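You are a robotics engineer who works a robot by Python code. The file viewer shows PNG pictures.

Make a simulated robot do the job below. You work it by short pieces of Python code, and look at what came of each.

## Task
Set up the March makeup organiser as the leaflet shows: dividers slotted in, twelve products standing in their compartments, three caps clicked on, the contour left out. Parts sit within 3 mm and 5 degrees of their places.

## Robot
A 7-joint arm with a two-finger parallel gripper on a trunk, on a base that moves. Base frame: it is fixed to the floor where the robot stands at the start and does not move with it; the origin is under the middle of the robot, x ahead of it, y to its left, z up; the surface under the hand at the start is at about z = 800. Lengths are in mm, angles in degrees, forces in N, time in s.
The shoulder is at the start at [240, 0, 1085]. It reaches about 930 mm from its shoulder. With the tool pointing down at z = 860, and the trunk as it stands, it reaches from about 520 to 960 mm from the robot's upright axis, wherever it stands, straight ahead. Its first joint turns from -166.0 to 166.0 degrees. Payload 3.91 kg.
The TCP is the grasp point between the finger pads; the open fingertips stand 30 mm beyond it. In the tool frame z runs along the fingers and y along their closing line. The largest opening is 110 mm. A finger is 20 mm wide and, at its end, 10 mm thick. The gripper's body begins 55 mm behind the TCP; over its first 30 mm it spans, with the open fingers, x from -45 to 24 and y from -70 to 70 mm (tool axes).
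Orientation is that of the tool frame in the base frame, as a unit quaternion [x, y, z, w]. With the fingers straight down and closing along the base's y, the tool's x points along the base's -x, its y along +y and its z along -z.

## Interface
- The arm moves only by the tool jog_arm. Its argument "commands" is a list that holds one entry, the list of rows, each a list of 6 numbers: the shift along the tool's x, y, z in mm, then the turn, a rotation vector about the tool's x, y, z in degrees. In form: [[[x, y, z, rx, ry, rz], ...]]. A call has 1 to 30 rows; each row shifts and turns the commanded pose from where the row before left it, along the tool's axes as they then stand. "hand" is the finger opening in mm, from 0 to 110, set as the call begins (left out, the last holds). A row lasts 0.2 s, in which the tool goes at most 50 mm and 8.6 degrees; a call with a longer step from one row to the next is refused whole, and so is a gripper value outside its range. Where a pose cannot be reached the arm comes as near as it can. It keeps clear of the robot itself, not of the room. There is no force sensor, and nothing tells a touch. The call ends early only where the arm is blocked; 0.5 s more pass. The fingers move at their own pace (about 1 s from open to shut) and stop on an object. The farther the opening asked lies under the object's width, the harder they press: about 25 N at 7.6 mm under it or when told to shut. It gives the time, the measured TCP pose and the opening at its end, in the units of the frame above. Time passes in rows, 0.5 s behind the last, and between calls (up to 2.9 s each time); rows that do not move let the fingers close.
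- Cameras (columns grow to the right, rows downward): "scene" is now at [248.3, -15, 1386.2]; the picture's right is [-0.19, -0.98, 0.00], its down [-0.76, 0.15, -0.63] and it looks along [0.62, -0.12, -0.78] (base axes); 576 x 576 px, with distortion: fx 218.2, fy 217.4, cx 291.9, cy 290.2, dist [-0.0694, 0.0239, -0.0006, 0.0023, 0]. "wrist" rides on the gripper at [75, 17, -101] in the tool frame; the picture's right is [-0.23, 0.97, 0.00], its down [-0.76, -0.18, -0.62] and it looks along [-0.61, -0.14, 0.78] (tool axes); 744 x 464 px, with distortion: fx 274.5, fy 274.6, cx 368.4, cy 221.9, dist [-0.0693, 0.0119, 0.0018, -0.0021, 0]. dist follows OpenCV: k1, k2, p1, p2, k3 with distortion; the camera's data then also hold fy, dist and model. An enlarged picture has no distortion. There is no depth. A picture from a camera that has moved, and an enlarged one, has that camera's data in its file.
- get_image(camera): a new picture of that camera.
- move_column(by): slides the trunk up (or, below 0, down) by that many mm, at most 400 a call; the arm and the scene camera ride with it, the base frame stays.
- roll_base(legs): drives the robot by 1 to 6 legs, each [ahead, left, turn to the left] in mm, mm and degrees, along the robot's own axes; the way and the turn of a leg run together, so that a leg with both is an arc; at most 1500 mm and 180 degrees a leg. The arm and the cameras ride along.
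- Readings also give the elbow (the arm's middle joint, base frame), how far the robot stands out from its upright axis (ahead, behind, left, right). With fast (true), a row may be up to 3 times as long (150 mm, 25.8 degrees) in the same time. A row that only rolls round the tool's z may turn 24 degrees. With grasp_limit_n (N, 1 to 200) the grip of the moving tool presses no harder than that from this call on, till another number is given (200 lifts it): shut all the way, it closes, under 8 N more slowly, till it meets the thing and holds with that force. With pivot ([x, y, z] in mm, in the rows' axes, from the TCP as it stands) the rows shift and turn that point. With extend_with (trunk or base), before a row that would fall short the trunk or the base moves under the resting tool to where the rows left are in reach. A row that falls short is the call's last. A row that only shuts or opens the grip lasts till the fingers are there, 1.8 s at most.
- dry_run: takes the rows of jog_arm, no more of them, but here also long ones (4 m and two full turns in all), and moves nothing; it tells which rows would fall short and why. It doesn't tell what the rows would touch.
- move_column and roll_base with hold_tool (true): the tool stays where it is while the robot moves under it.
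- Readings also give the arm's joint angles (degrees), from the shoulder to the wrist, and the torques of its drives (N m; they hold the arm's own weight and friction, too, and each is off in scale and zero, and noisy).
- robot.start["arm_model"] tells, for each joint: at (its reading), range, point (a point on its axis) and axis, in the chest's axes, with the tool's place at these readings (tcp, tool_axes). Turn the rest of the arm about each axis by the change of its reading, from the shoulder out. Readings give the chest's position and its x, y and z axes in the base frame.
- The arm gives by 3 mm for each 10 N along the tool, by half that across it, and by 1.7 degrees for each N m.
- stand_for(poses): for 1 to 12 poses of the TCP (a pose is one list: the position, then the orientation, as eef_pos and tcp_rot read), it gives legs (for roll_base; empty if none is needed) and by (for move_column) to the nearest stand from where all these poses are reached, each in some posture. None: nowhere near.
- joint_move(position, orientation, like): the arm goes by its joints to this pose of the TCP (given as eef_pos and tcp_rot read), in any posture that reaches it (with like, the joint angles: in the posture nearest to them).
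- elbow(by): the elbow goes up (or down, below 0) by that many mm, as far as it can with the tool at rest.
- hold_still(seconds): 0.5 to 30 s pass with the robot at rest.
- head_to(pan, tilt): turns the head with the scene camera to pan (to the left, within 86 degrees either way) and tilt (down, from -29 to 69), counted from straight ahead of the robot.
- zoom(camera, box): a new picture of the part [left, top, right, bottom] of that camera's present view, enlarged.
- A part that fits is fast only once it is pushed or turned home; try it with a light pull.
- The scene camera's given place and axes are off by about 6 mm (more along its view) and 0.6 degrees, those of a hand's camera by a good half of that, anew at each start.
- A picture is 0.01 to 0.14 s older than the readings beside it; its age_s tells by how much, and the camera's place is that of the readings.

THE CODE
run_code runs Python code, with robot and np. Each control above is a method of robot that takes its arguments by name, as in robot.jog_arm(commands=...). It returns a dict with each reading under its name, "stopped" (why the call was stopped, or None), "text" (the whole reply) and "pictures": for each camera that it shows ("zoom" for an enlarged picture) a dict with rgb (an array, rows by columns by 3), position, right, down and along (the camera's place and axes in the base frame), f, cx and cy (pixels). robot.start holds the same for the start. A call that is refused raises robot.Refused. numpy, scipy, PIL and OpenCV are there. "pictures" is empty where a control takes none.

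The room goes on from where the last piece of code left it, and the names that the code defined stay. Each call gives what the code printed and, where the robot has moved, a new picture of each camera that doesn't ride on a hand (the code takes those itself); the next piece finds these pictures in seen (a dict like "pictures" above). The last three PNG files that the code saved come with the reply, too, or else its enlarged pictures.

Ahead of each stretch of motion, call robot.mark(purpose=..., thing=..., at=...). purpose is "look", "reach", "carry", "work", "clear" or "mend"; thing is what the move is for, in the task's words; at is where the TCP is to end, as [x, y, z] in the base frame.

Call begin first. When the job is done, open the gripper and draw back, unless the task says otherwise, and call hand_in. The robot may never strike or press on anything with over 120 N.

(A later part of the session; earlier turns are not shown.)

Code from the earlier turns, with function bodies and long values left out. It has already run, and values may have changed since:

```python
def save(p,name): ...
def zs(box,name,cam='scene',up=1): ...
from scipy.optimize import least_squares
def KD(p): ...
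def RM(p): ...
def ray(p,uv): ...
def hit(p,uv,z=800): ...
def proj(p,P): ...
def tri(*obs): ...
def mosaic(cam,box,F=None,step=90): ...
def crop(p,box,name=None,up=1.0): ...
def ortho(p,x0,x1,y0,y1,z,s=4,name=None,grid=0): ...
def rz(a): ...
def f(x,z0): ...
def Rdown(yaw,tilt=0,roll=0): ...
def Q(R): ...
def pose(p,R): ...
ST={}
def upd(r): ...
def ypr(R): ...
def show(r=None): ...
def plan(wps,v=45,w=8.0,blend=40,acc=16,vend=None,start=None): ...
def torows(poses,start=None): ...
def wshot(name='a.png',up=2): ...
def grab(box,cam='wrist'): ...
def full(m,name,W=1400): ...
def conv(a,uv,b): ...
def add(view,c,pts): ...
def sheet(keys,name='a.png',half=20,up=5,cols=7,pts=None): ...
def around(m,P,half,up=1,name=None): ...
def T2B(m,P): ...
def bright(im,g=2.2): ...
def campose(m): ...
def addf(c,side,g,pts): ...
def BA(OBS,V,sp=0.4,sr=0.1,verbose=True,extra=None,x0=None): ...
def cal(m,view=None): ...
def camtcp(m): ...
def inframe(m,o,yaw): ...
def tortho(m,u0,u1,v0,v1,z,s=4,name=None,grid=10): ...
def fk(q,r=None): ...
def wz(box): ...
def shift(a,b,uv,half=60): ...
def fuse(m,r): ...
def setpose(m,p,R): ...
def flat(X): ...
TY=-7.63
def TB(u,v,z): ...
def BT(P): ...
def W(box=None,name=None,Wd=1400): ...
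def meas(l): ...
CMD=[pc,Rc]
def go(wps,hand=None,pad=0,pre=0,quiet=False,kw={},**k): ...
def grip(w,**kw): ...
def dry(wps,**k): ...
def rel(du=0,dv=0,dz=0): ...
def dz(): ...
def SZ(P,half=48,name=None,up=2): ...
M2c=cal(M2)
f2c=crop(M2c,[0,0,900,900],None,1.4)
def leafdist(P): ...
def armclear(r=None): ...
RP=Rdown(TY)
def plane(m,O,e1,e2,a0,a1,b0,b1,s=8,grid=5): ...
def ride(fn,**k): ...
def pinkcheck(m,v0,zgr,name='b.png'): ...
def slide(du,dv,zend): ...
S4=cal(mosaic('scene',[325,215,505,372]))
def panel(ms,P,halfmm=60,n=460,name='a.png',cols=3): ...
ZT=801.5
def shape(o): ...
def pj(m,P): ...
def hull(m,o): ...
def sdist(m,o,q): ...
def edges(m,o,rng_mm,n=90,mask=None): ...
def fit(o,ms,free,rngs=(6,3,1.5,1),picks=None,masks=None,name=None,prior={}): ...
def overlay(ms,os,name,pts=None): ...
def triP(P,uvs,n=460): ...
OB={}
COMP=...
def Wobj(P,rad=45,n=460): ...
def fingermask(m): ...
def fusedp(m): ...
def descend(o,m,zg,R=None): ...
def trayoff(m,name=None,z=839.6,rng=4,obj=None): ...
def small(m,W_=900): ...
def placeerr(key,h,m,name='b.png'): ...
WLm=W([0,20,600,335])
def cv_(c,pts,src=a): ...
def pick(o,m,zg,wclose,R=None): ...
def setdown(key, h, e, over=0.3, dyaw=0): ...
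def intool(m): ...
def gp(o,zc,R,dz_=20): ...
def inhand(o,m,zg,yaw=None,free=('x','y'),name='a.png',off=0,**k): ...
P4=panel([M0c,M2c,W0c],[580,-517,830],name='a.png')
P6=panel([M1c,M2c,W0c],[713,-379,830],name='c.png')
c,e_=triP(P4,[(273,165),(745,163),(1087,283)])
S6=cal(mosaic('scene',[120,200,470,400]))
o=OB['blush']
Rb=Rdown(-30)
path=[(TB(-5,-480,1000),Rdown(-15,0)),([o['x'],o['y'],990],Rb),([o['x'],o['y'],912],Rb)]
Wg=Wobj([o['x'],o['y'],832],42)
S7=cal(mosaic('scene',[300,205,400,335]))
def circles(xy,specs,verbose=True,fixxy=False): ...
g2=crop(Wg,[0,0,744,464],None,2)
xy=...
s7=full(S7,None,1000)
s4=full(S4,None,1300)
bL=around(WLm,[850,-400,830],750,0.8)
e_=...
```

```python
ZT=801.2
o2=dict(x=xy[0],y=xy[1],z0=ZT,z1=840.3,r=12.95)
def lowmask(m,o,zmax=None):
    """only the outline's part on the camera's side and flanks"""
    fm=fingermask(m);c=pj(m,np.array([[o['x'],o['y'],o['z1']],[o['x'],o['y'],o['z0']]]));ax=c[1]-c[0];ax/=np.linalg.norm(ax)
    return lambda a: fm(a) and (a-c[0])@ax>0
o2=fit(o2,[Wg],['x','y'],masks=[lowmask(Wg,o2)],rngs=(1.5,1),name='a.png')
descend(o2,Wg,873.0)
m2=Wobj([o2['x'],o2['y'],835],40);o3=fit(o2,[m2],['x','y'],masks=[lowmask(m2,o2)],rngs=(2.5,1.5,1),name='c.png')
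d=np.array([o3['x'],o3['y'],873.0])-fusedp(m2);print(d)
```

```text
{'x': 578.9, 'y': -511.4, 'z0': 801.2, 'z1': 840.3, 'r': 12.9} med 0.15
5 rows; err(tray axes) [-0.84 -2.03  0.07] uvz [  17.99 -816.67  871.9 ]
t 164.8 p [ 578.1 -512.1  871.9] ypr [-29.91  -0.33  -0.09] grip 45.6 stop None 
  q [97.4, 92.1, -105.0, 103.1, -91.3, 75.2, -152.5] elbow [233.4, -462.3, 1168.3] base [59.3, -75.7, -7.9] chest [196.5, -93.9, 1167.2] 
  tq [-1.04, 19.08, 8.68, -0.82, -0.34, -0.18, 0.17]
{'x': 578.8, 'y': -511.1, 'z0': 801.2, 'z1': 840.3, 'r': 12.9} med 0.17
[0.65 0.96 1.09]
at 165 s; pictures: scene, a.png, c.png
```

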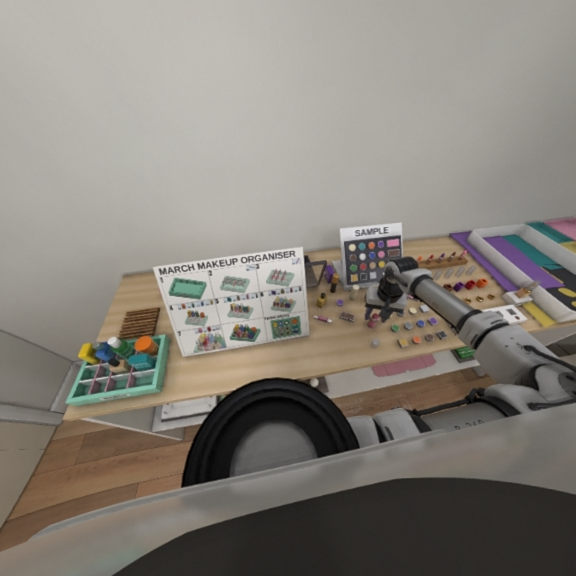

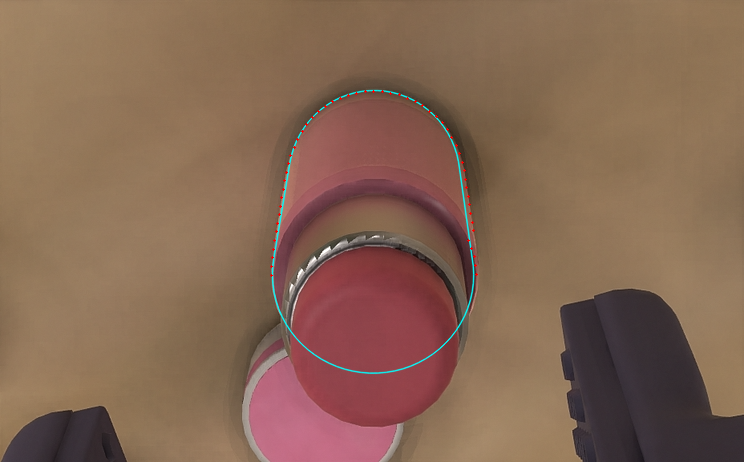

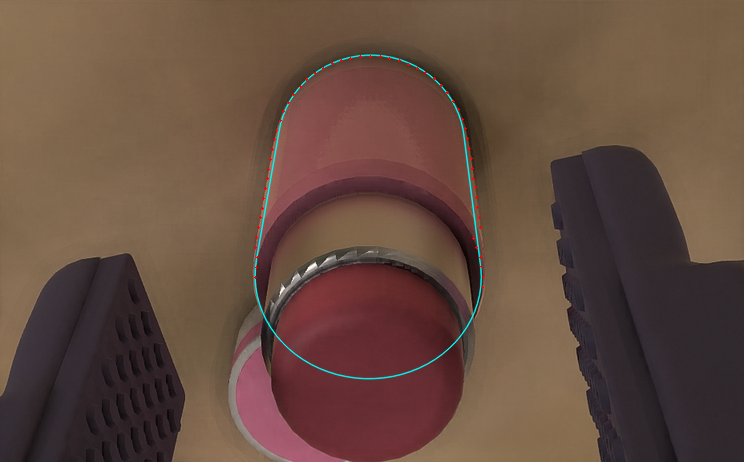

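```python
go([(CMD[0]+d,None)],hand=15.5,pad=3);zg=873.0;o3['r']=13.2
u,v=COMP['blush']
robot.mark(purpose='carry',thing='pink blush stick',at=TB(u,v,881).tolist())
path=[(rel(0,0,110),None),(TB(-5,-480,1000),Rdown(-22)),(TB(-12,-130,1000),Rdown(-12)),(TB(u,v,1000),RP),(TB(u,v,zg+46),None)]
go(path,blend=[45,60,60,28],v=48,w=8.3,acc=14,vend=8);print(armclear())
Wc=W([200,0,560,260])
def inhand(o,m,zg,yaw=None,free=('x','y'),name='a.png',off=0,low=False,**k):
    p=fusedp(m);d=p[2]-zg;q=p+off*m['tcp'][1][:,2];h=dict(o,x=q[0],y=q[1],z0=o['z0']+d,z1=o['z1']+d)
    if yaw is not None:h['yaw']=yaw
    ms=small(m);return fit(h,[ms],list(free),masks=[lowmask(ms,h) if low else fingermask(ms)],name=name,rngs=(2.5,1.5,1),**k)
h=inhand(o3,Wc,zg,low=True);e=placeerr('blush',h,Wc)
```

```text
4 rows; err(tray axes) [-0.48 -2.05 -0.42] uvz [  18.86 -815.64  872.5 ]
t 166.2 p [ 579.1 -511.2  872.5] ypr [-29.91  -0.47  -0.01] grip 21.9 stop None 
  q [97.3, 92.2, -104.9, 103.2, -91.2, 75.3, -152.3] elbow [231.3, -462.5, 1168.8] base [59.3, -75.7, -7.9] chest [196.5, -93.8, 1167.2] 
  tq [-0.94, 19.35, 8.85, -1.14, -0.3, -0.17, 0.13]
27 rows; err(tray axes) [-0.59 -1.15 -0.4 ] uvz [-10.59  42.85 918.6 ]
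t 172.0 p [663.9 343.6 918.6] ypr [-7.68 -0.12  0.11] grip 21.9 stop None 
  q [-18.1, 96.4, -103.8, 83.4, -81.7, 77.1, -80.4] elbow [639.9, -8.6, 1198.6] base [59.3, -75.7, -7.9] chest [196.5, -93.8, 1167.2] 
  tq [-1.31, 22.41, 8.39, -1.8, -0.29, -0.08, 0.13]
{'upper': np.float64(206.91722091694865), 'elbow': np.float64(180.4448773065373), 'fore': np.float64(179.84718257752428), 'hand': np.float64(227.07274558696975)}
{'x': 664.3, 'y': 343.8, 'z0': np.float64(846.8), 'z1': np.float64(885.9), 'r': 13.2} med 0.06
tray off 0.2 -0.0 thing [-10.19  43.08] tcp [-10.27  43.15 918.59] correction [0.39 0.92]
at 172 s; pictures: scene, a.png, b.png
```

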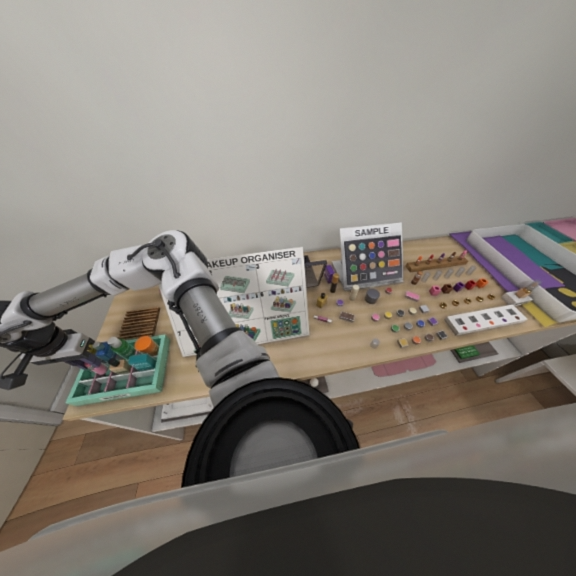

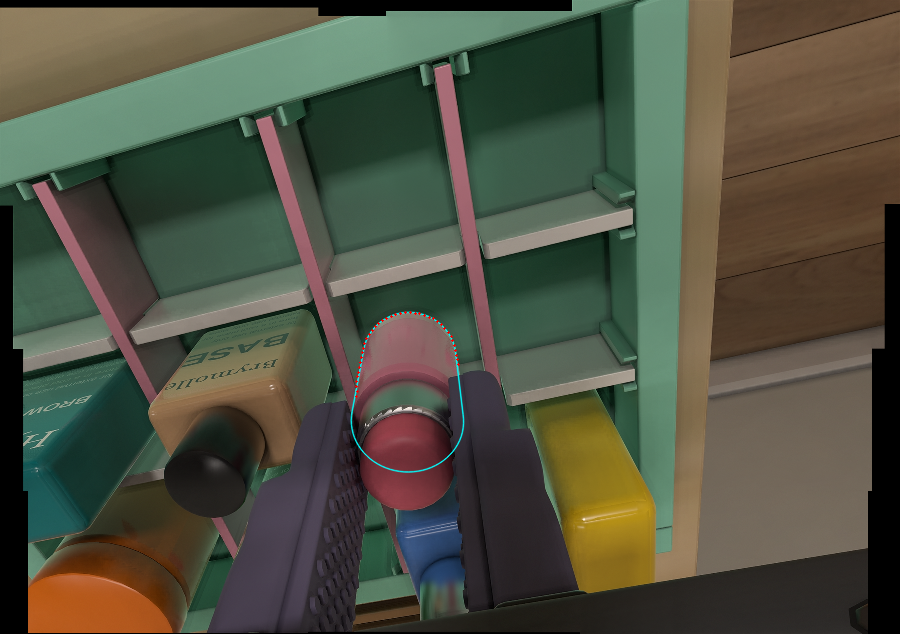

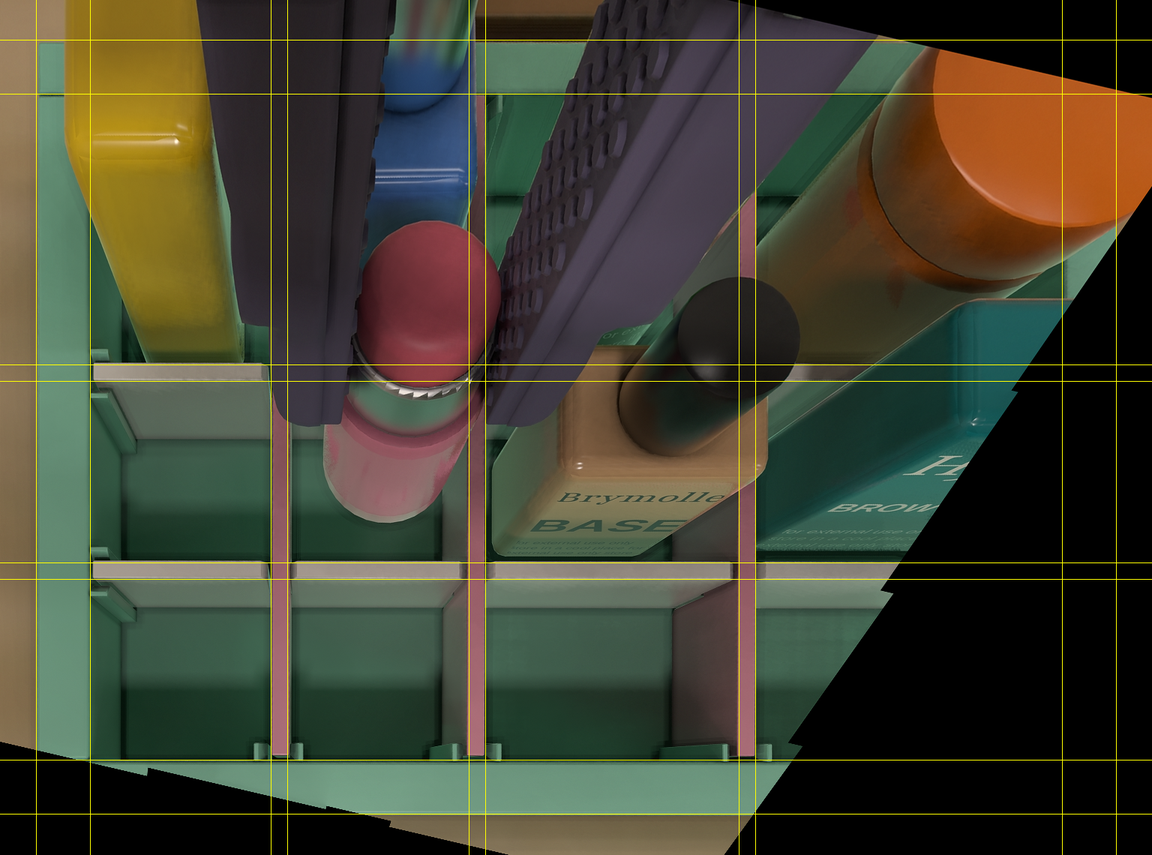

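```python
m=setdown('blush',h,e*0.9)
S8=cal(mosaic('scene',[295,205,576,390]));print(S8['rgb'].shape)
crop(S8,[0,0,950,900],'a.png',1.3);crop(S8,[800,0,1800,1000],'b.png',1.2);
```

```text
6 rows; err(tray axes) [-0.6  -1.53  0.99] uvz [-10.24  43.3  881.9 ]
t 173.5 p [664.3 344.  881.9] ypr [-7.68 -0.12  0.11] grip 21.9 stop None 
  q [-18.9, 93.4, -106.1, 82.0, -84.1, 74.5, -80.5] elbow [640.9, -4.4, 1178.8] base [59.3, -75.7, -7.9] chest [196.5, -93.8, 1167.2] 
  tq [-1.42, 22.29, 8.02, -1.69, -0.3, -0.24, 0.16]
tray 0.55 -0.0 tcp-in-tray [-10.14  43.86 881.69] dz 0.9875501990537714 rise over grasp 8.694829779270435
(1180, 1756, 3)
at 174 s; pictures: scene, a.png, b.png
```

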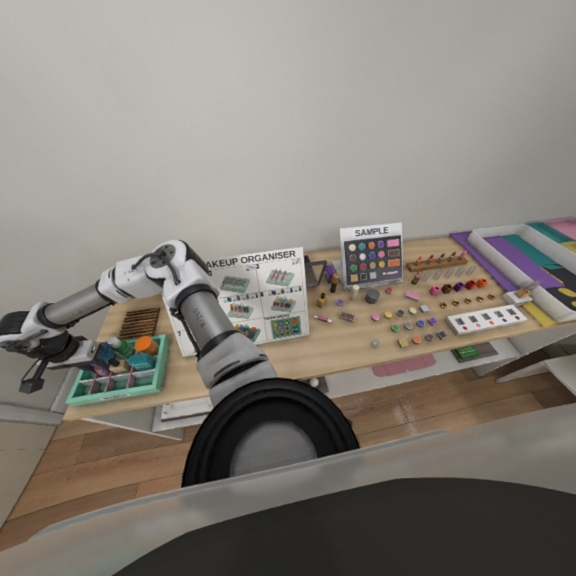

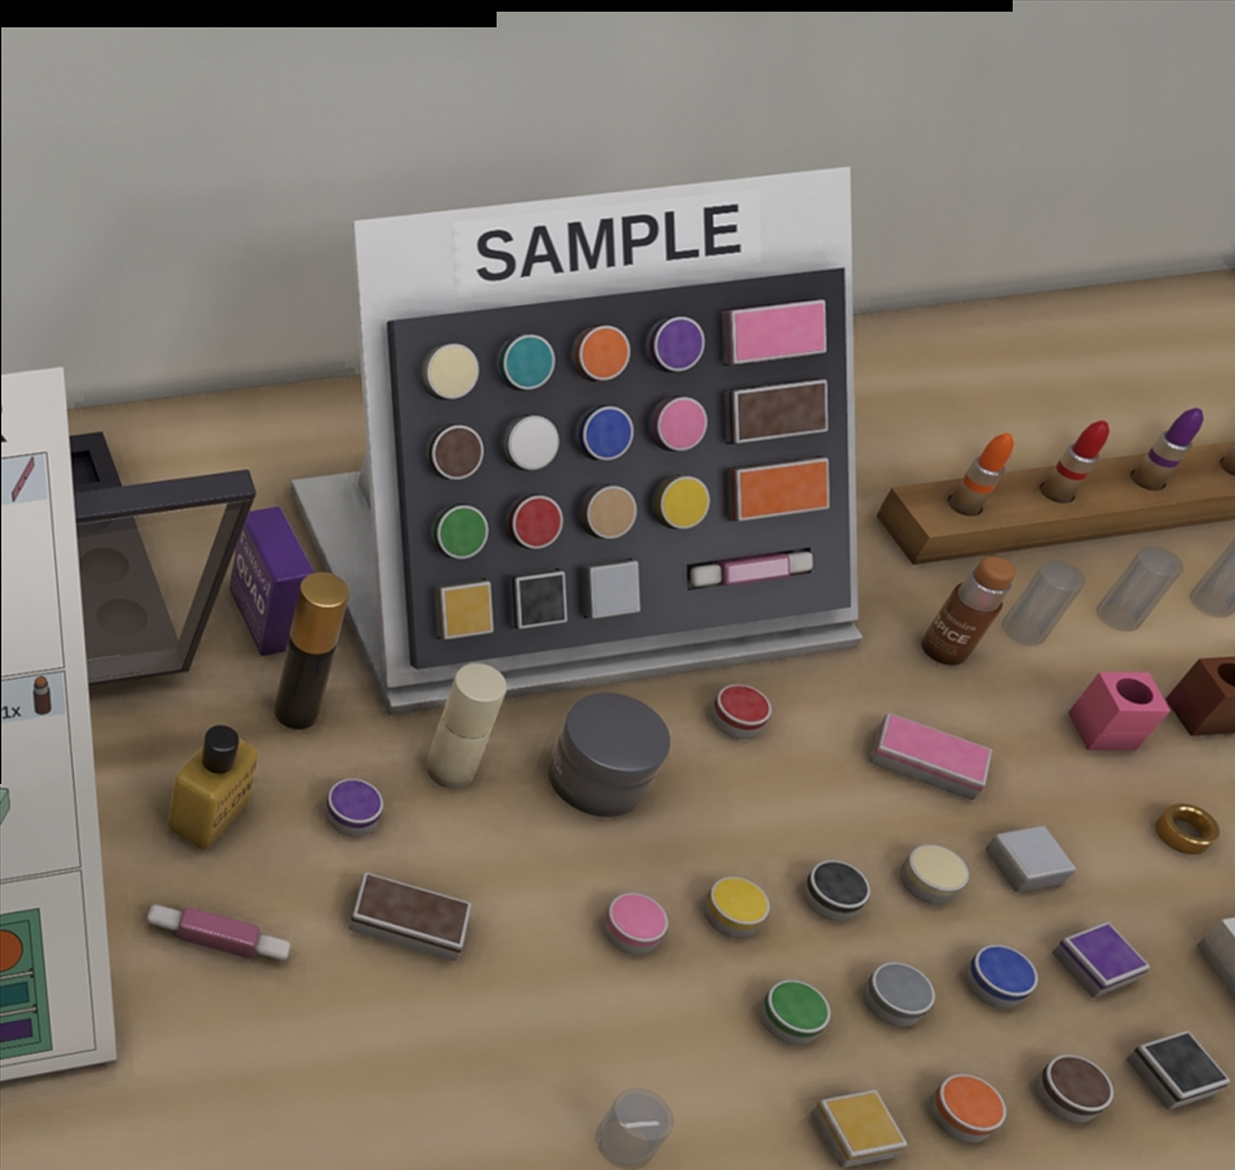

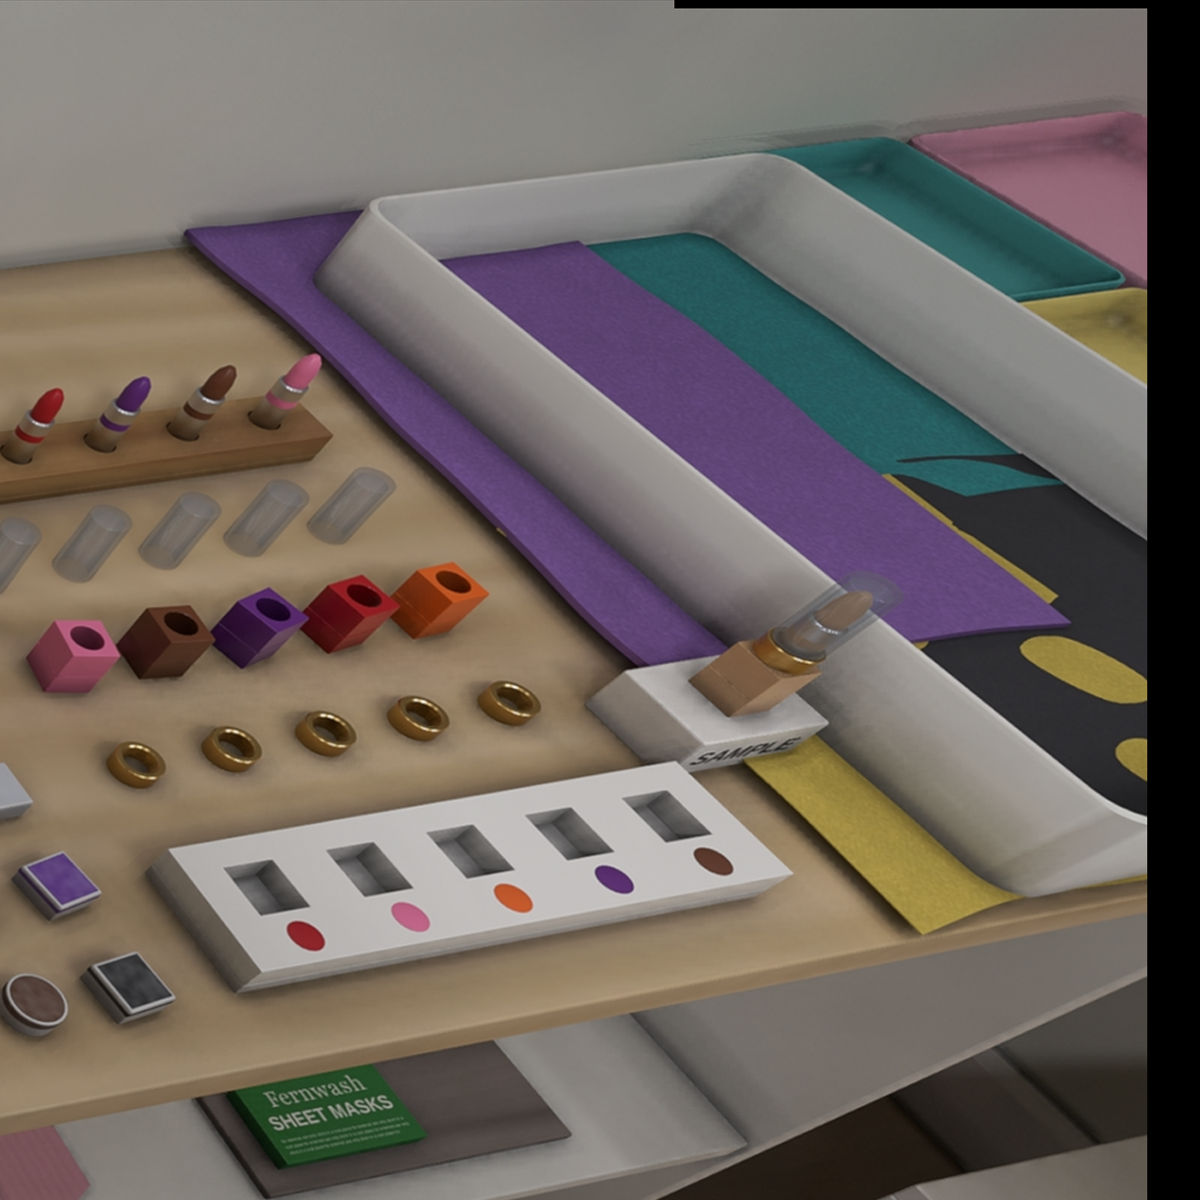

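```python
def boxpts(x,y,z,s=7):
    g=[np.linspace(a,b,max(2,int(abs(b-a)/s)+2)) for a,b in(x,y,z)];P=np.stack(np.meshgrid(*g,indexing='ij'),-1)
    m=np.ones(P.shape[:3],bool);m[1:-1,1:-1,1:-1]=False;return P[m]
def cylpts(r,z0,z1): return np.array([[r*np.cos(a),r*np.sin(a),z] for a in np.linspace(0,6.283,32) for z in np.linspace(z0,z1,8)])
def sphpts(c,r): 
    i=np.arange(200)+.5;ph=np.arccos(1-2*i/200);th=np.pi*(1+5**.5)*i;return np.array(c)+r*np.c_[np.cos(th)*np.sin(ph),np.sin(th)*np.sin(ph),np.cos(ph)]
def handparts(g):
    H={}
    H['finger']=np.vstack([np.vstack([boxpts((-10,10),(s*g/2,s*(g/2+11.5)),(2,31),4),boxpts((-11,11),(s*g/2,s*(g/2+15.5)),(-25,2),4),boxpts((-13,13),(s*g/2,s*(g/2+20)),(-55,-25))]) for s in(1,-1)])
    H['body']=boxpts((-24,24),(-66,66),(-100,-55));H['aux']=boxpts((-45,-22),(-25,25),(-92,-55));H['ring']=cylpts(45,-200,-100)
    H['wrist']=sphpts([0,0,-205],62);H['cam']=np.vstack([sphpts([83,19,-112],28),boxpts((40,83),(5,28),(-135,-105))])
    return H
OBS3={}
def obb(name,p0,p1,v0,v1,th):
    """slab in tray axes from (u,z) p0 to p1, thickness th to the front/top"""
    p0=np.array(p0,float);p1=np.array(p1,float);L=np.linalg.norm(p1-p0);d=(p1-p0)/L;n=np.array([-d[1],d[0]]);c=(p0+p1)/2+n*th/2
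    A=np.array([[d[0],0,d[1]],[0,1,0],[n[0],0,n[1]]])@rz(TY).T
    OBS3[name]=(TB(c[0],(v0+v1)/2,c[1]),A,np.array([L/2,abs(v1-v0)/2,abs(th)/2]))
def upright(name,x,y,r,z1): OBS3[name]=(np.array([x,y,(800+z1)/2]),np.eye(3),np.array([r,r,(z1-800)/2]))
obb('lid',(234,812),(187,983),-678,-430,11);obb('leaflet',(12,800),(168,1066),-590,-168,-7)
obb('sample',(186,809),(341,990),-775,-1040,-8);obb('samppal',(200,825),(322,968),-788,-1038,28);obb('sampfoot',(183,800),(353,800),-775,-1040,10)
obb('wall',(446,700),(446,1600),-3000,1000,-50);obb('pal',(236,800),(405,800),-678,-430,14)
upright('gold',719.9,-381.6,22,859);upright('cream',707.8,-507.2,12,866);upright('purple',828,-463,27,865);upright('contour',680,-577,27,840);upright('masc',764.2,-449,12,891)
def odist(P,ob):
    c,A,h=ob;q=np.abs((P-c)@A.T)-h;return (np.linalg.norm(np.maximum(q,0),axis=1)+np.minimum(q.max(1),0)).min()
def clear(p,R,g,skip=(),n=4,H=None):
    H=H or handparts(g);out=[(round(float(odist(p+Pt@R.T,ob)),1),k,nm) for k,Pt in H.items() for nm,ob in OBS3.items() if nm not in skip]
    return sorted(out)[:n]
def pathclear(wps,g,skip=(),n=4,start=None,**k):
    H=handparts(g);best={}
    for p,R in plan(wps,start=start or tuple(CMD),**k):
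        for d,a,b in clear(p,R,g,skip,6,H): best[a,b]=min(best.get((a,b),1e9),d)
    return sorted([(d,)+k for k,d in best.items()])[:n]
s8=crop(S8,[0,0,950,900],None,1.3)
P5=panel([S8,M2c,S4],[764,-449,850],halfmm=75,name=None)
OB['masc']=fit(dict(x=764.2,y=-449,z0=ZT,z1=890,r=11.3),P5,['x','y','z1','r'],rngs=(3,1.5,1),name='a.png')
o=OB['masc']
for yaw in(TY-15,TY,TY+15):
  for t in(25,30,35,40,45):
    R=Rdown(yaw,t);print(round(yaw),t,clear(gp(o,876,R),R,40,('masc',),3))
```

```text
{'x': 764.0, 'y': -448.7, 'z0': 801.2, 'z1': 893.0, 'r': 11.1} med 0.2
-23 25 [(-4.4, 'body', 'lid'), (7.4, 'finger', 'lid'), (14.1, 'ring', 'lid')]
-23 30 [(-5.3, 'body', 'lid'), (8.1, 'finger', 'lid'), (16.5, 'finger', 'purple')]
-23 35 [(-3.9, 'body', 'lid'), (9.2, 'finger', 'lid'), (16.7, 'finger', 'purple')]
-23 40 [(2.8, 'body', 'lid'), (10.4, 'finger', 'lid'), (17.2, 'finger', 'purple')]
-23 45 [(9.4, 'body', 'lid'), (12.9, 'finger', 'lid'), (17.8, 'finger', 'purple')]
-8 25 [(-0.3, 'body', 'lid'), (12.5, 'finger', 'lid'), (22.1, 'finger', 'purple')]
-8 30 [(6.5, 'body', 'lid'), (14.7, 'finger', 'lid'), (22.0, 'finger', 'purple')]
-8 35 [(13.4, 'body', 'lid'), (17.0, 'finger', 'lid'), (22.0, 'finger', 'purple')]
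-8 40 [(17.7, 'finger', 'lid'), (20.2, 'body', 'lid'), (22.3, 'finger', 'purple')]
-8 45 [(18.7, 'finger', 'lid'), (22.8, 'finger', 'purple'), (24.0, 'finger', 'gold')]
7 25 [(12.8, 'body', 'lid'), (18.7, 'finger', 'lid'), (20.0, 'finger', 'gold')]
7 30 [(18.3, 'finger', 'lid'), (19.7, 'body', 'lid'), (20.0, 'finger', 'purple')]
7 35 [(18.0, 'finger', 'lid'), (20.1, 'finger', 'purple'), (20.7, 'finger', 'gold')]
7 40 [(17.8, 'finger', 'lid'), (20.5, 'finger', 'purple'), (20.9, 'finger', 'gold')]
7 45 [(17.6, 'finger', 'lid'), (21.0, 'finger', 'gold'), (21.0, 'finger', 'purple')]
at 174 s; pictures: a.png
```

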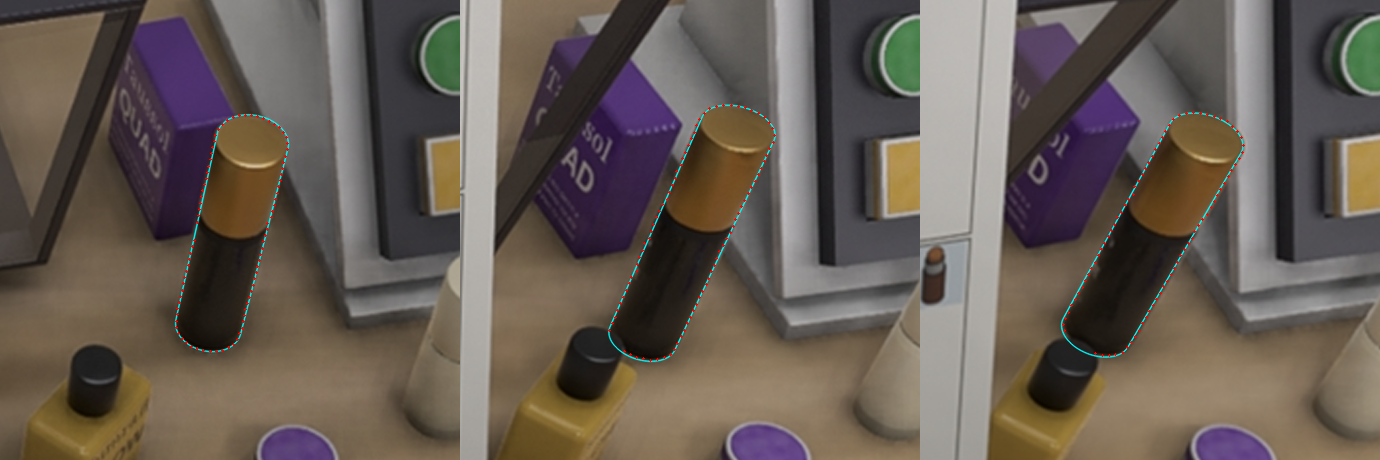

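```python
Rf=Rdown(-2,37);G=gp(o,876,Rf)
path=[(rel(0,0,105),None),(TB(-5,-200,995),Rdown(TY,10)),(G-190*Rf[:,2],Rf),(G-62*Rf[:,2],Rf)]
print(pathclear(path+[(G,Rf)],33,('masc',),blend=[25,70,50,5]),BT(G-190*Rf[:,2]))
r=dry(path+[(G,Rf)],blend=[25,70,50,5])
if 'every row' in r['text']:
    robot.mark(purpose='clear',thing='pink blush stick',at=TB(-10,44,985).tolist())
    grip(32)
    robot.mark(purpose='reach',thing='mascara',at=G.tolist())
    go(path,blend=[25,70,50],v=48,w=8.3,acc=14,vend=9);print(armclear())
    Wg=Wobj([o['x'],o['y'],850],60)
    o2=fit(o,[Wg],['x','y'],masks=[fingermask(Wg)],name='a.png',rngs=(3,1.5,1))
    WM=W([60,0,700,290],'b.png',1500);sz=SZ(TB(0,0,850),48,'c.png',2)
```

```text
[(21.0, 'body', 'lid'), (21.9, 'finger', 'lid'), (23.6, 'finger', 'purple'), (25.2, 'finger', 'gold')] [  68.04 -741.58 1043.71]
27 1 every row is in reach
grip 31.9 t 174.3 uvz [-10.24  43.3  881.9 ] d [-0.6  -1.53  0.99] None
26 rows; err(tray axes) [-0.5  -2.78 -0.19] uvz [ 144.2 -736.8  941.3]
t 180.0 p [ 713.8 -449.7  941.3] ypr [-1.81 36.62 -0.37] grip 31.9 stop None 
  q [97.8, 86.8, -97.1, 113.6, -104.3, 49.0, -166.0] elbow [231.3, -462.3, 1140.7] base [59.2, -75.7, -7.9] chest [196.4, -93.8, 1167.1] 
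  tq [-0.78, 17.05, 9.5, 0.01, -0.54, -0.84, 0.17]
{'upper': np.float64(482.42510663575604), 'elbow': np.float64(428.17610972365964), 'fore': np.float64(219.15359297098647), 'hand': np.float64(147.51264359178683)}
{'x': 763.4, 'y': -448.9, 'z0': 801.2, 'z1': 893.0, 'r': 11.1} med 0.11
at 180 s; pictures: scene, a.png, b.png, c.png
```

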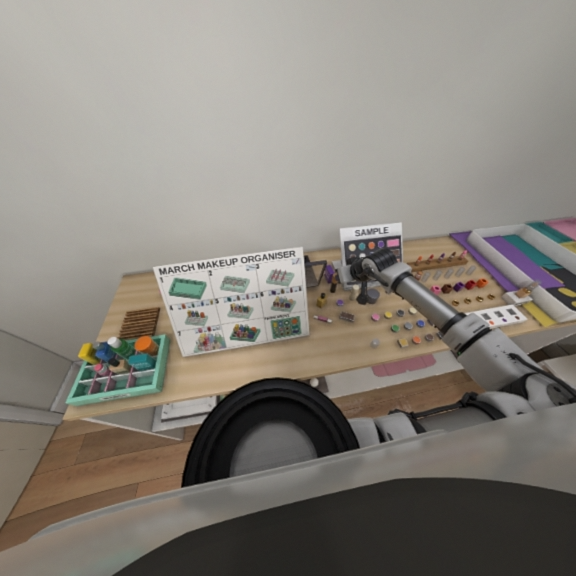

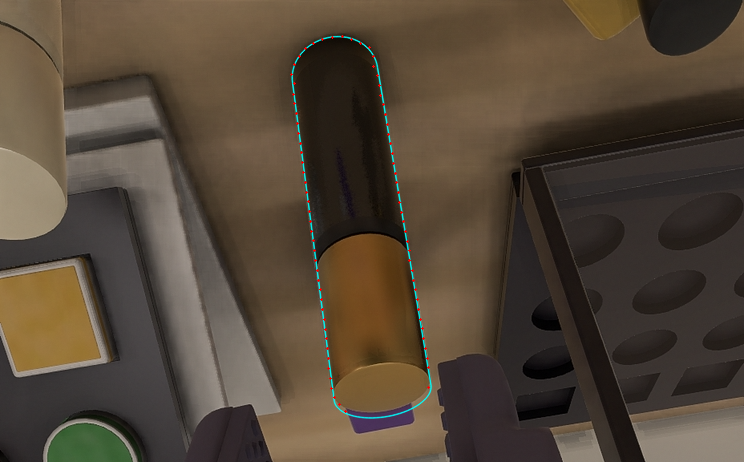

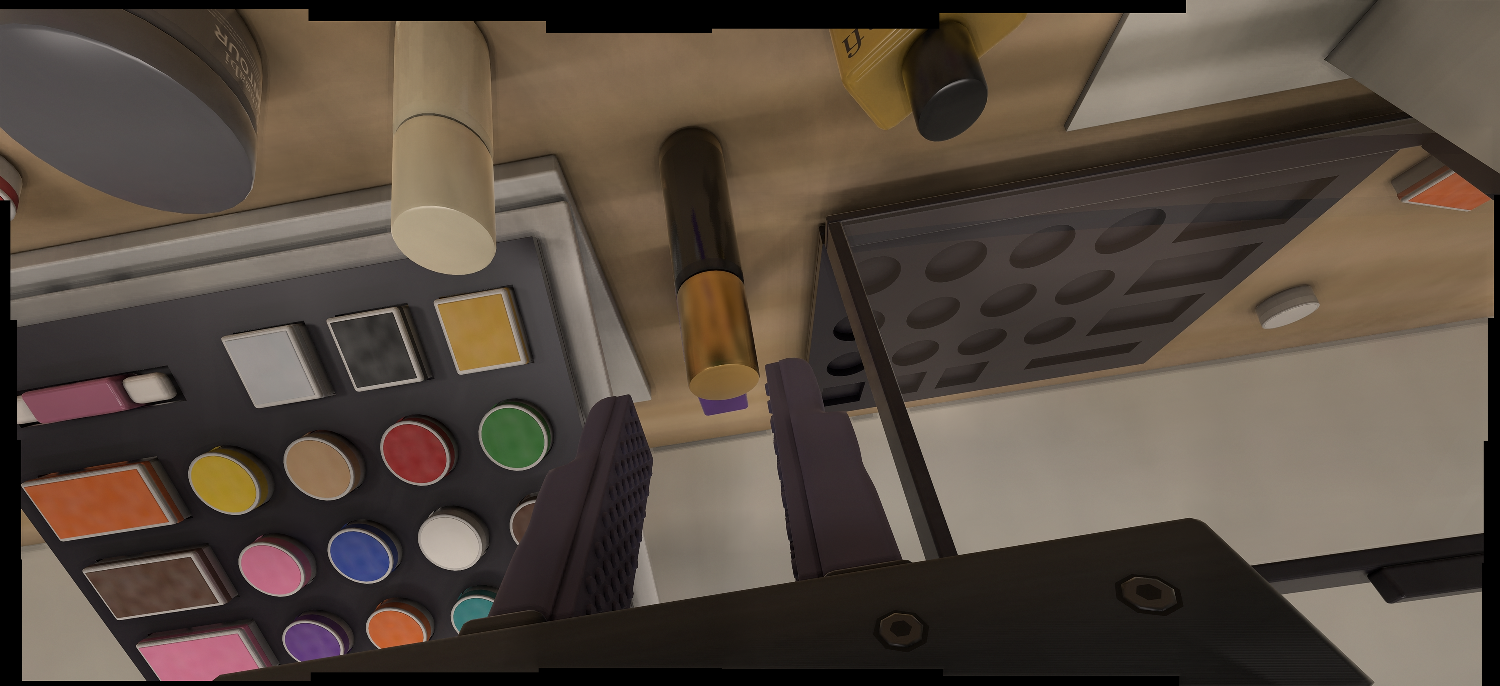

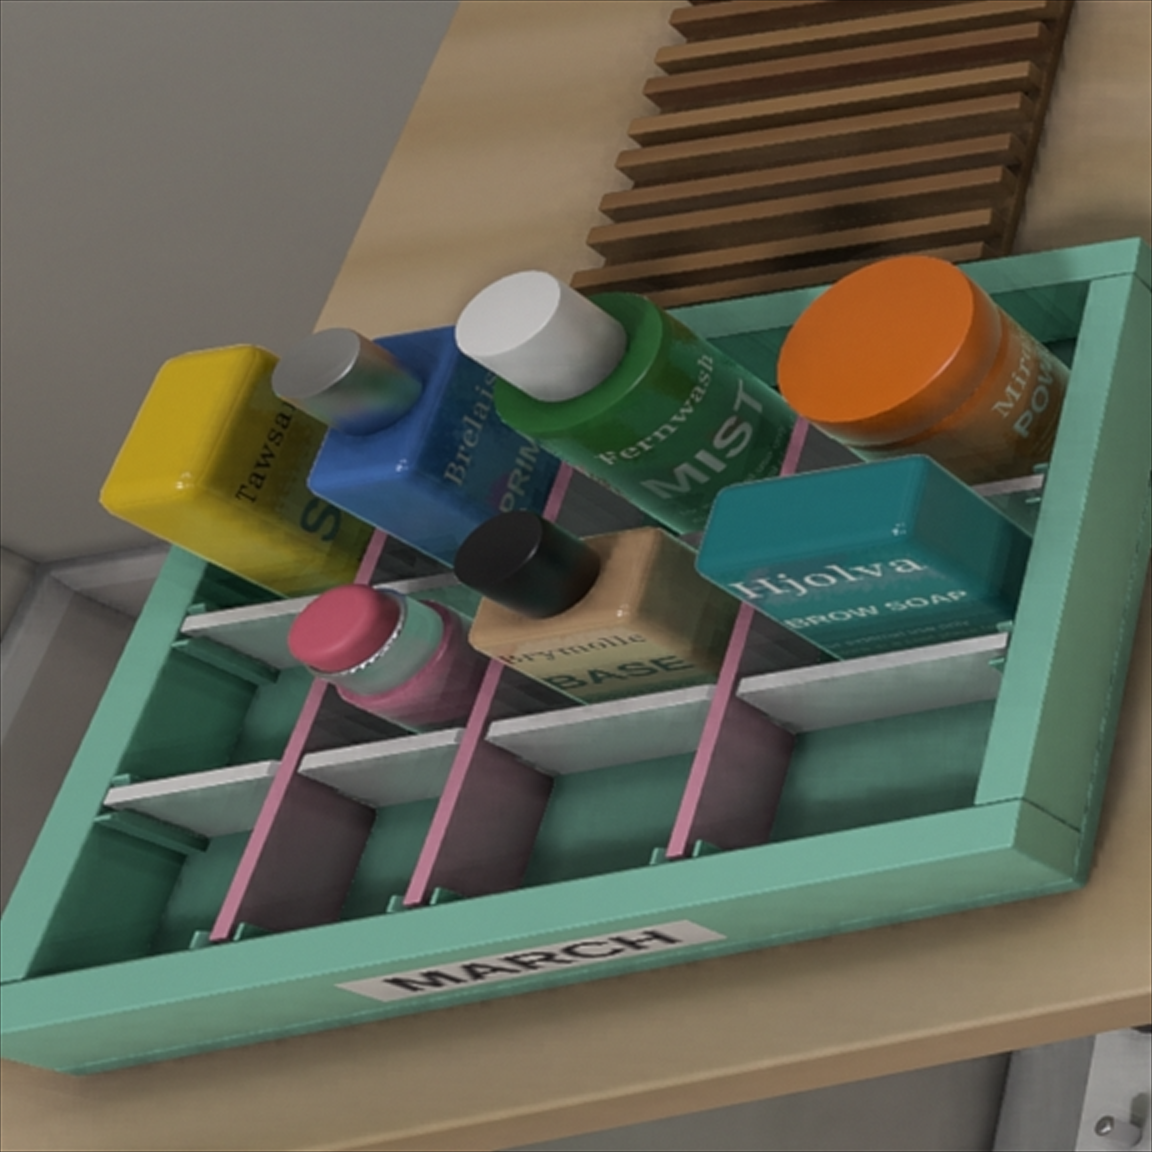

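```python
G=gp(o2,876,Rf);err=fusedp(Wg)-CMD[0]
go([(G-0.7*err,Rf)],v=22,acc=10,vend=6)
m2=Wobj([o['x'],o['y'],855],55);o3=fit(o2,[m2],['x','y'],masks=[fingermask(m2)],rngs=(2.5,1.5,1),name='c.png')
d=gp(o3,876,m2['tcp'][1])-fusedp(m2);print(d,ypr(m2['tcp'][1]))
sz=SZ(ST['p'],40,'a.png',1.8)
```

```text
6 rows; err(tray axes) [-1.08 -2.24  0.18] uvz [ 180.64 -730.91  892.3 ]
t 181.6 p [ 750.7 -448.7  892.3] ypr [-1.86 36.62 -0.23] grip 31.9 stop None 
  q [91.6, 81.7, -100.3, 106.7, -110.1, 46.9, -165.1] elbow [270.2, -462.7, 1110.7] base [59.3, -75.7, -7.9] chest [195.2, -92.6, 1170.1] 
  tq [-0.95, 17.95, 9.22, 0.25, -0.52, -0.82, 0.13]
{'x': 762.8, 'y': -448.6, 'z0': 801.2, 'z1': 893.0, 'r': 11.1} med 0.07
[ 0.29 -0.3  -0.98] [-1.84 36.66 -0.29]
at 182 s; pictures: scene, c.png, a.png
```

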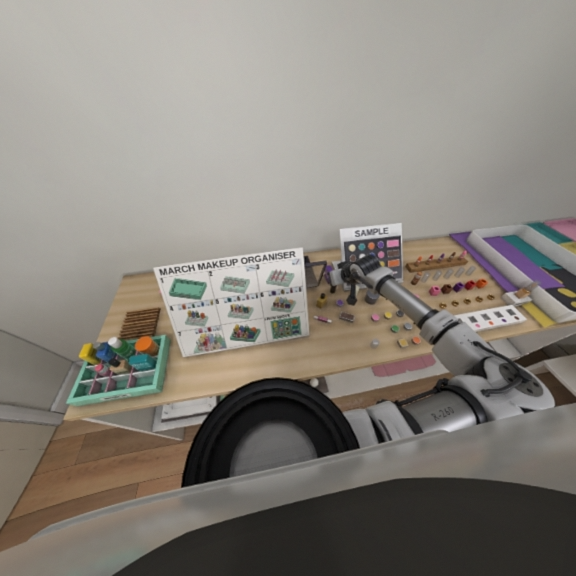

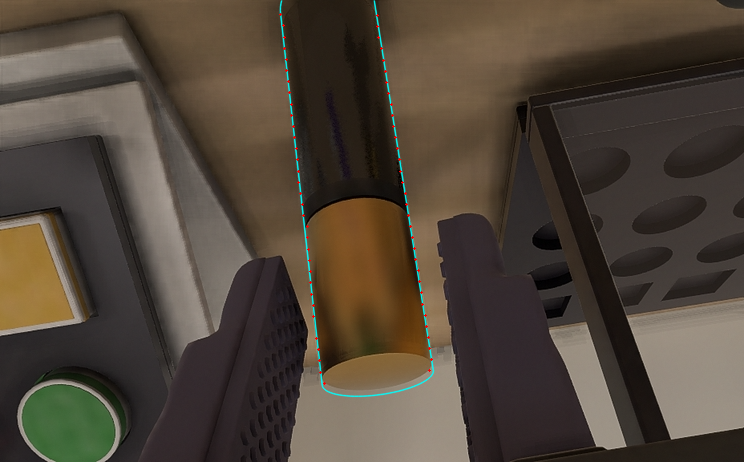

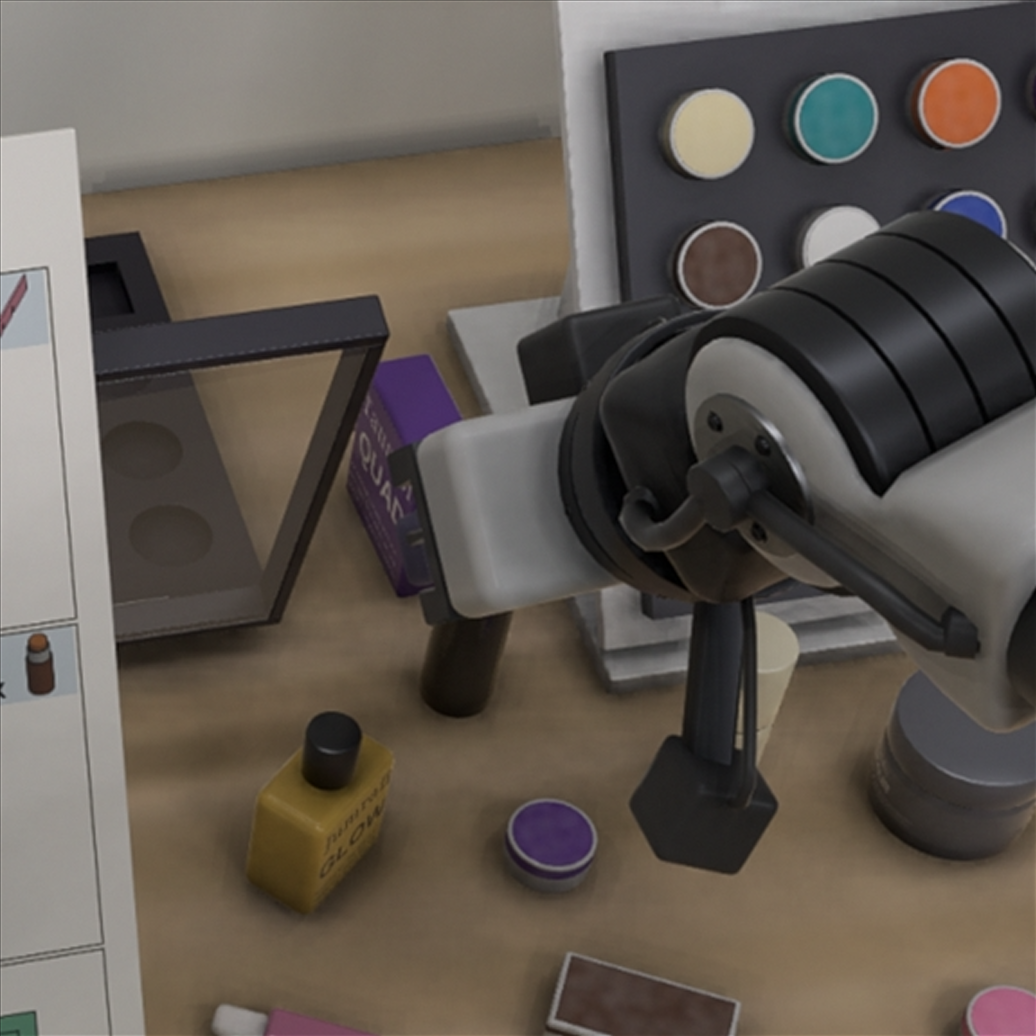

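```python
grip(15);zg=fusedp(m2)[2];o3['z1']=892
u,v=COMP['masc'];RT=Rdown(TY,36.7)
path=[(rel(-3,0,18),None),(TB(70,-738,1025),None),(TB(-15,-560,1025),Rdown(-4,36.8)),(TB(u-12,v,1022),RT),(TB(u-12,v,zg+46),None)]
print(pathclear(path,22,('masc',),blend=[8,50,60,28]));r=dry(path,blend=[8,50,60,28])
if 'every row' in r['text']:
    robot.mark(purpose='carry',thing='mascara',at=TB(u-12,v,zg+8).tolist())
    go(path,blend=[8,50,60,28],v=48,w=8.3,acc=13,vend=8);print(armclear())
    Wc=W([200,0,560,260])
    h=inhand(o3,Wc,zg,off=20,free=('x','y'));e=placeerr('masc',h,Wc)
```

```text
grip 21.7 t 182.5 uvz [ 180.69 -731.31  892.3 ] d [-1.02 -2.64  0.18] None
[(19.9, 'body', 'lid'), (24.9, 'finger', 'lid'), (25.5, 'aux', 'lid'), (30.4, 'finger', 'purple')]
28 1 would fall short: row 9, 10, 11, 12, 13, 14, 15, 16, 17, 18, 19, 20, 21, 22, 23, 24, 25, 26 (row 9: joint 4 at its end (1 is at the shoulder); short by 31.0 mm and 0.0 degrees; another posture of the arm reaches the last pose; with extend_with the robot looks for a place from which the rows are in reach)
at 183 s; pictures: scene
```

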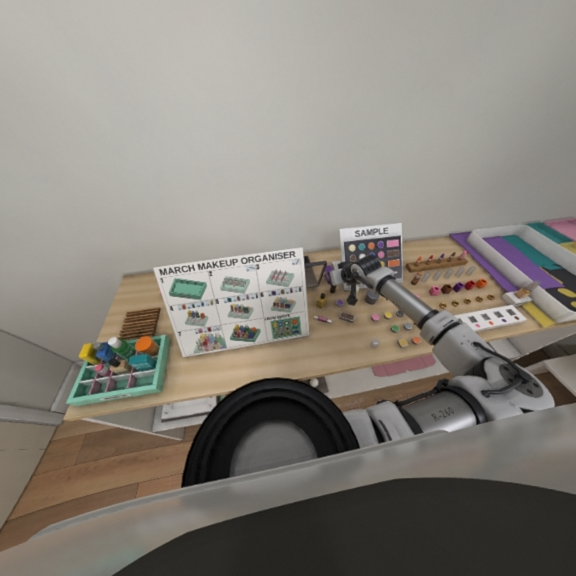

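```python
path=[(rel(-3,0,18),None),(TB(85,-738,1030),None),(TB(62,-570,1090),Rdown(-4,36.8)),(TB(58,-300,1090),Rdown(-6,36.8)),(TB(u-12,v,1022),RT),(TB(u-12,v,zg+46),None)];bl=[8,50,60,80,28]
print(pathclear(path,22,('masc',),blend=bl));r=dry(path,blend=bl)
print(min(odist(np.array([p+20*R[:,2]-[0,0,76]]),OBS3['leaflet']) for p,R in plan(path,start=tuple(CMD),blend=bl)))
if 'every row' in r['text']:
    robot.mark(purpose='carry',thing='mascara',at=TB(u-12,v,zg+8).tolist())
    go(path,blend=bl,v=48,w=8.3,acc=13,vend=8);print(armclear())
    Wc=W([200,0,560,260])
    h=inhand(o3,Wc,zg,off=20,free=('x','y'));e=placeerr('masc',h,Wc)
```

```text
[(19.9, 'body', 'lid'), (24.9, 'finger', 'lid'), (25.5, 'aux', 'lid'), (30.4, 'finger', 'purple')]
28 1 would fall short: row 12 (row 12: joint 4 at its end (1 is at the shoulder); short by 22.0 mm and 0.0 degrees; another posture of the arm reaches the last pose; with extend_with the robot looks for a place from which the rows are in reach)
40.79143565068315
at 183 s; pictures: scene
```

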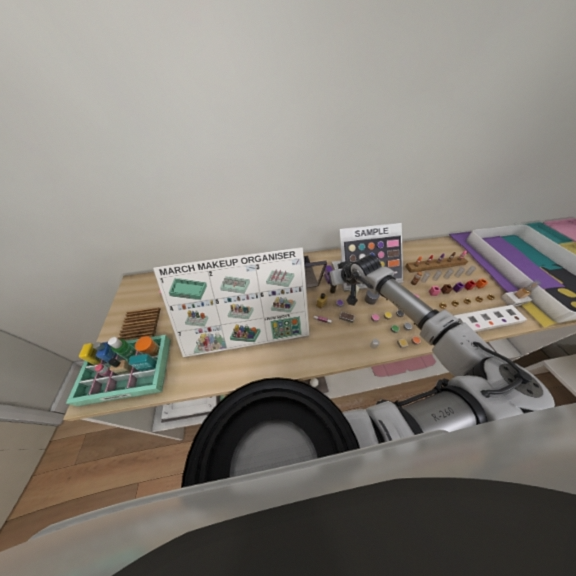

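```python
path=[(rel(-3,0,18),None),(TB(85,-738,1030),None),(TB(55,-560,1045),Rdown(-4,16)),(TB(50,-330,1045),Rdown(-6,16)),(TB(u-12,v,1022),RT),(TB(u-12,v,zg+46),None)];bl=[8,50,60,80,28]
print(pathclear(path,22,('masc',),blend=bl));r=dry(path,blend=bl)
loc=CMD[1].T@(np.array([o3['x'],o3['y'],801])-CMD[0])
print(min(odist(np.array([p+R@loc]),OBS3['leaflet']) for p,R in plan(path,start=tuple(CMD),blend=bl)))
if 'every row' in r['text']:
    robot.mark(purpose='carry',thing='mascara',at=TB(u-12,v,zg+8).tolist())
    go(path,blend=bl,v=48,w=8.3,acc=13,vend=8);print(armclear())
    Wc=W([200,0,560,260])
    h=inhand(o3,Wc,zg,off=20,free=('x','y'));e=placeerr('masc',h,Wc)
```

```text
[(19.9, 'body', 'lid'), (24.9, 'finger', 'lid'), (25.5, 'aux', 'lid'), (30.6, 'finger', 'purple')]
27 1 every row is in reach
48.027194907089424
28 rows; err(tray axes) [ 0.91 -2.16 -0.23] uvz [-21.09  85.84 938.8 ]
t 188.5 p [659.2 387.6 938.8] ypr [-7.51 36.58  0.07] grip 21.8 stop None 
  q [-31.4, 99.1, -109.5, 87.2, -112.1, 88.9, -59.1] elbow [610.2, 66.5, 1212.0] base [59.3, -75.7, -7.9] chest [195.8, -93.3, 1168.1] 
  tq [-1.02, 22.63, 7.92, -2.46, -1.04, 0.14, 0.11]
{'upper': np.float64(248.67057010217025), 'elbow': np.float64(244.80342273609767), 'fore': np.float64(247.94216274855725), 'hand': np.float64(274.45273921318153)}
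{'x': 672.5, 'y': 386.3, 'z0': np.float64(847.1), 'z1': np.float64(937.9), 'r': 11.1} med 0.22
tray off 0.35 -0.7 thing [-7.77 86.29] tcp [-20.73  86.15 938.89] correction [-1.88  1.01]
at 189 s; pictures: scene, a.png, b.png
```

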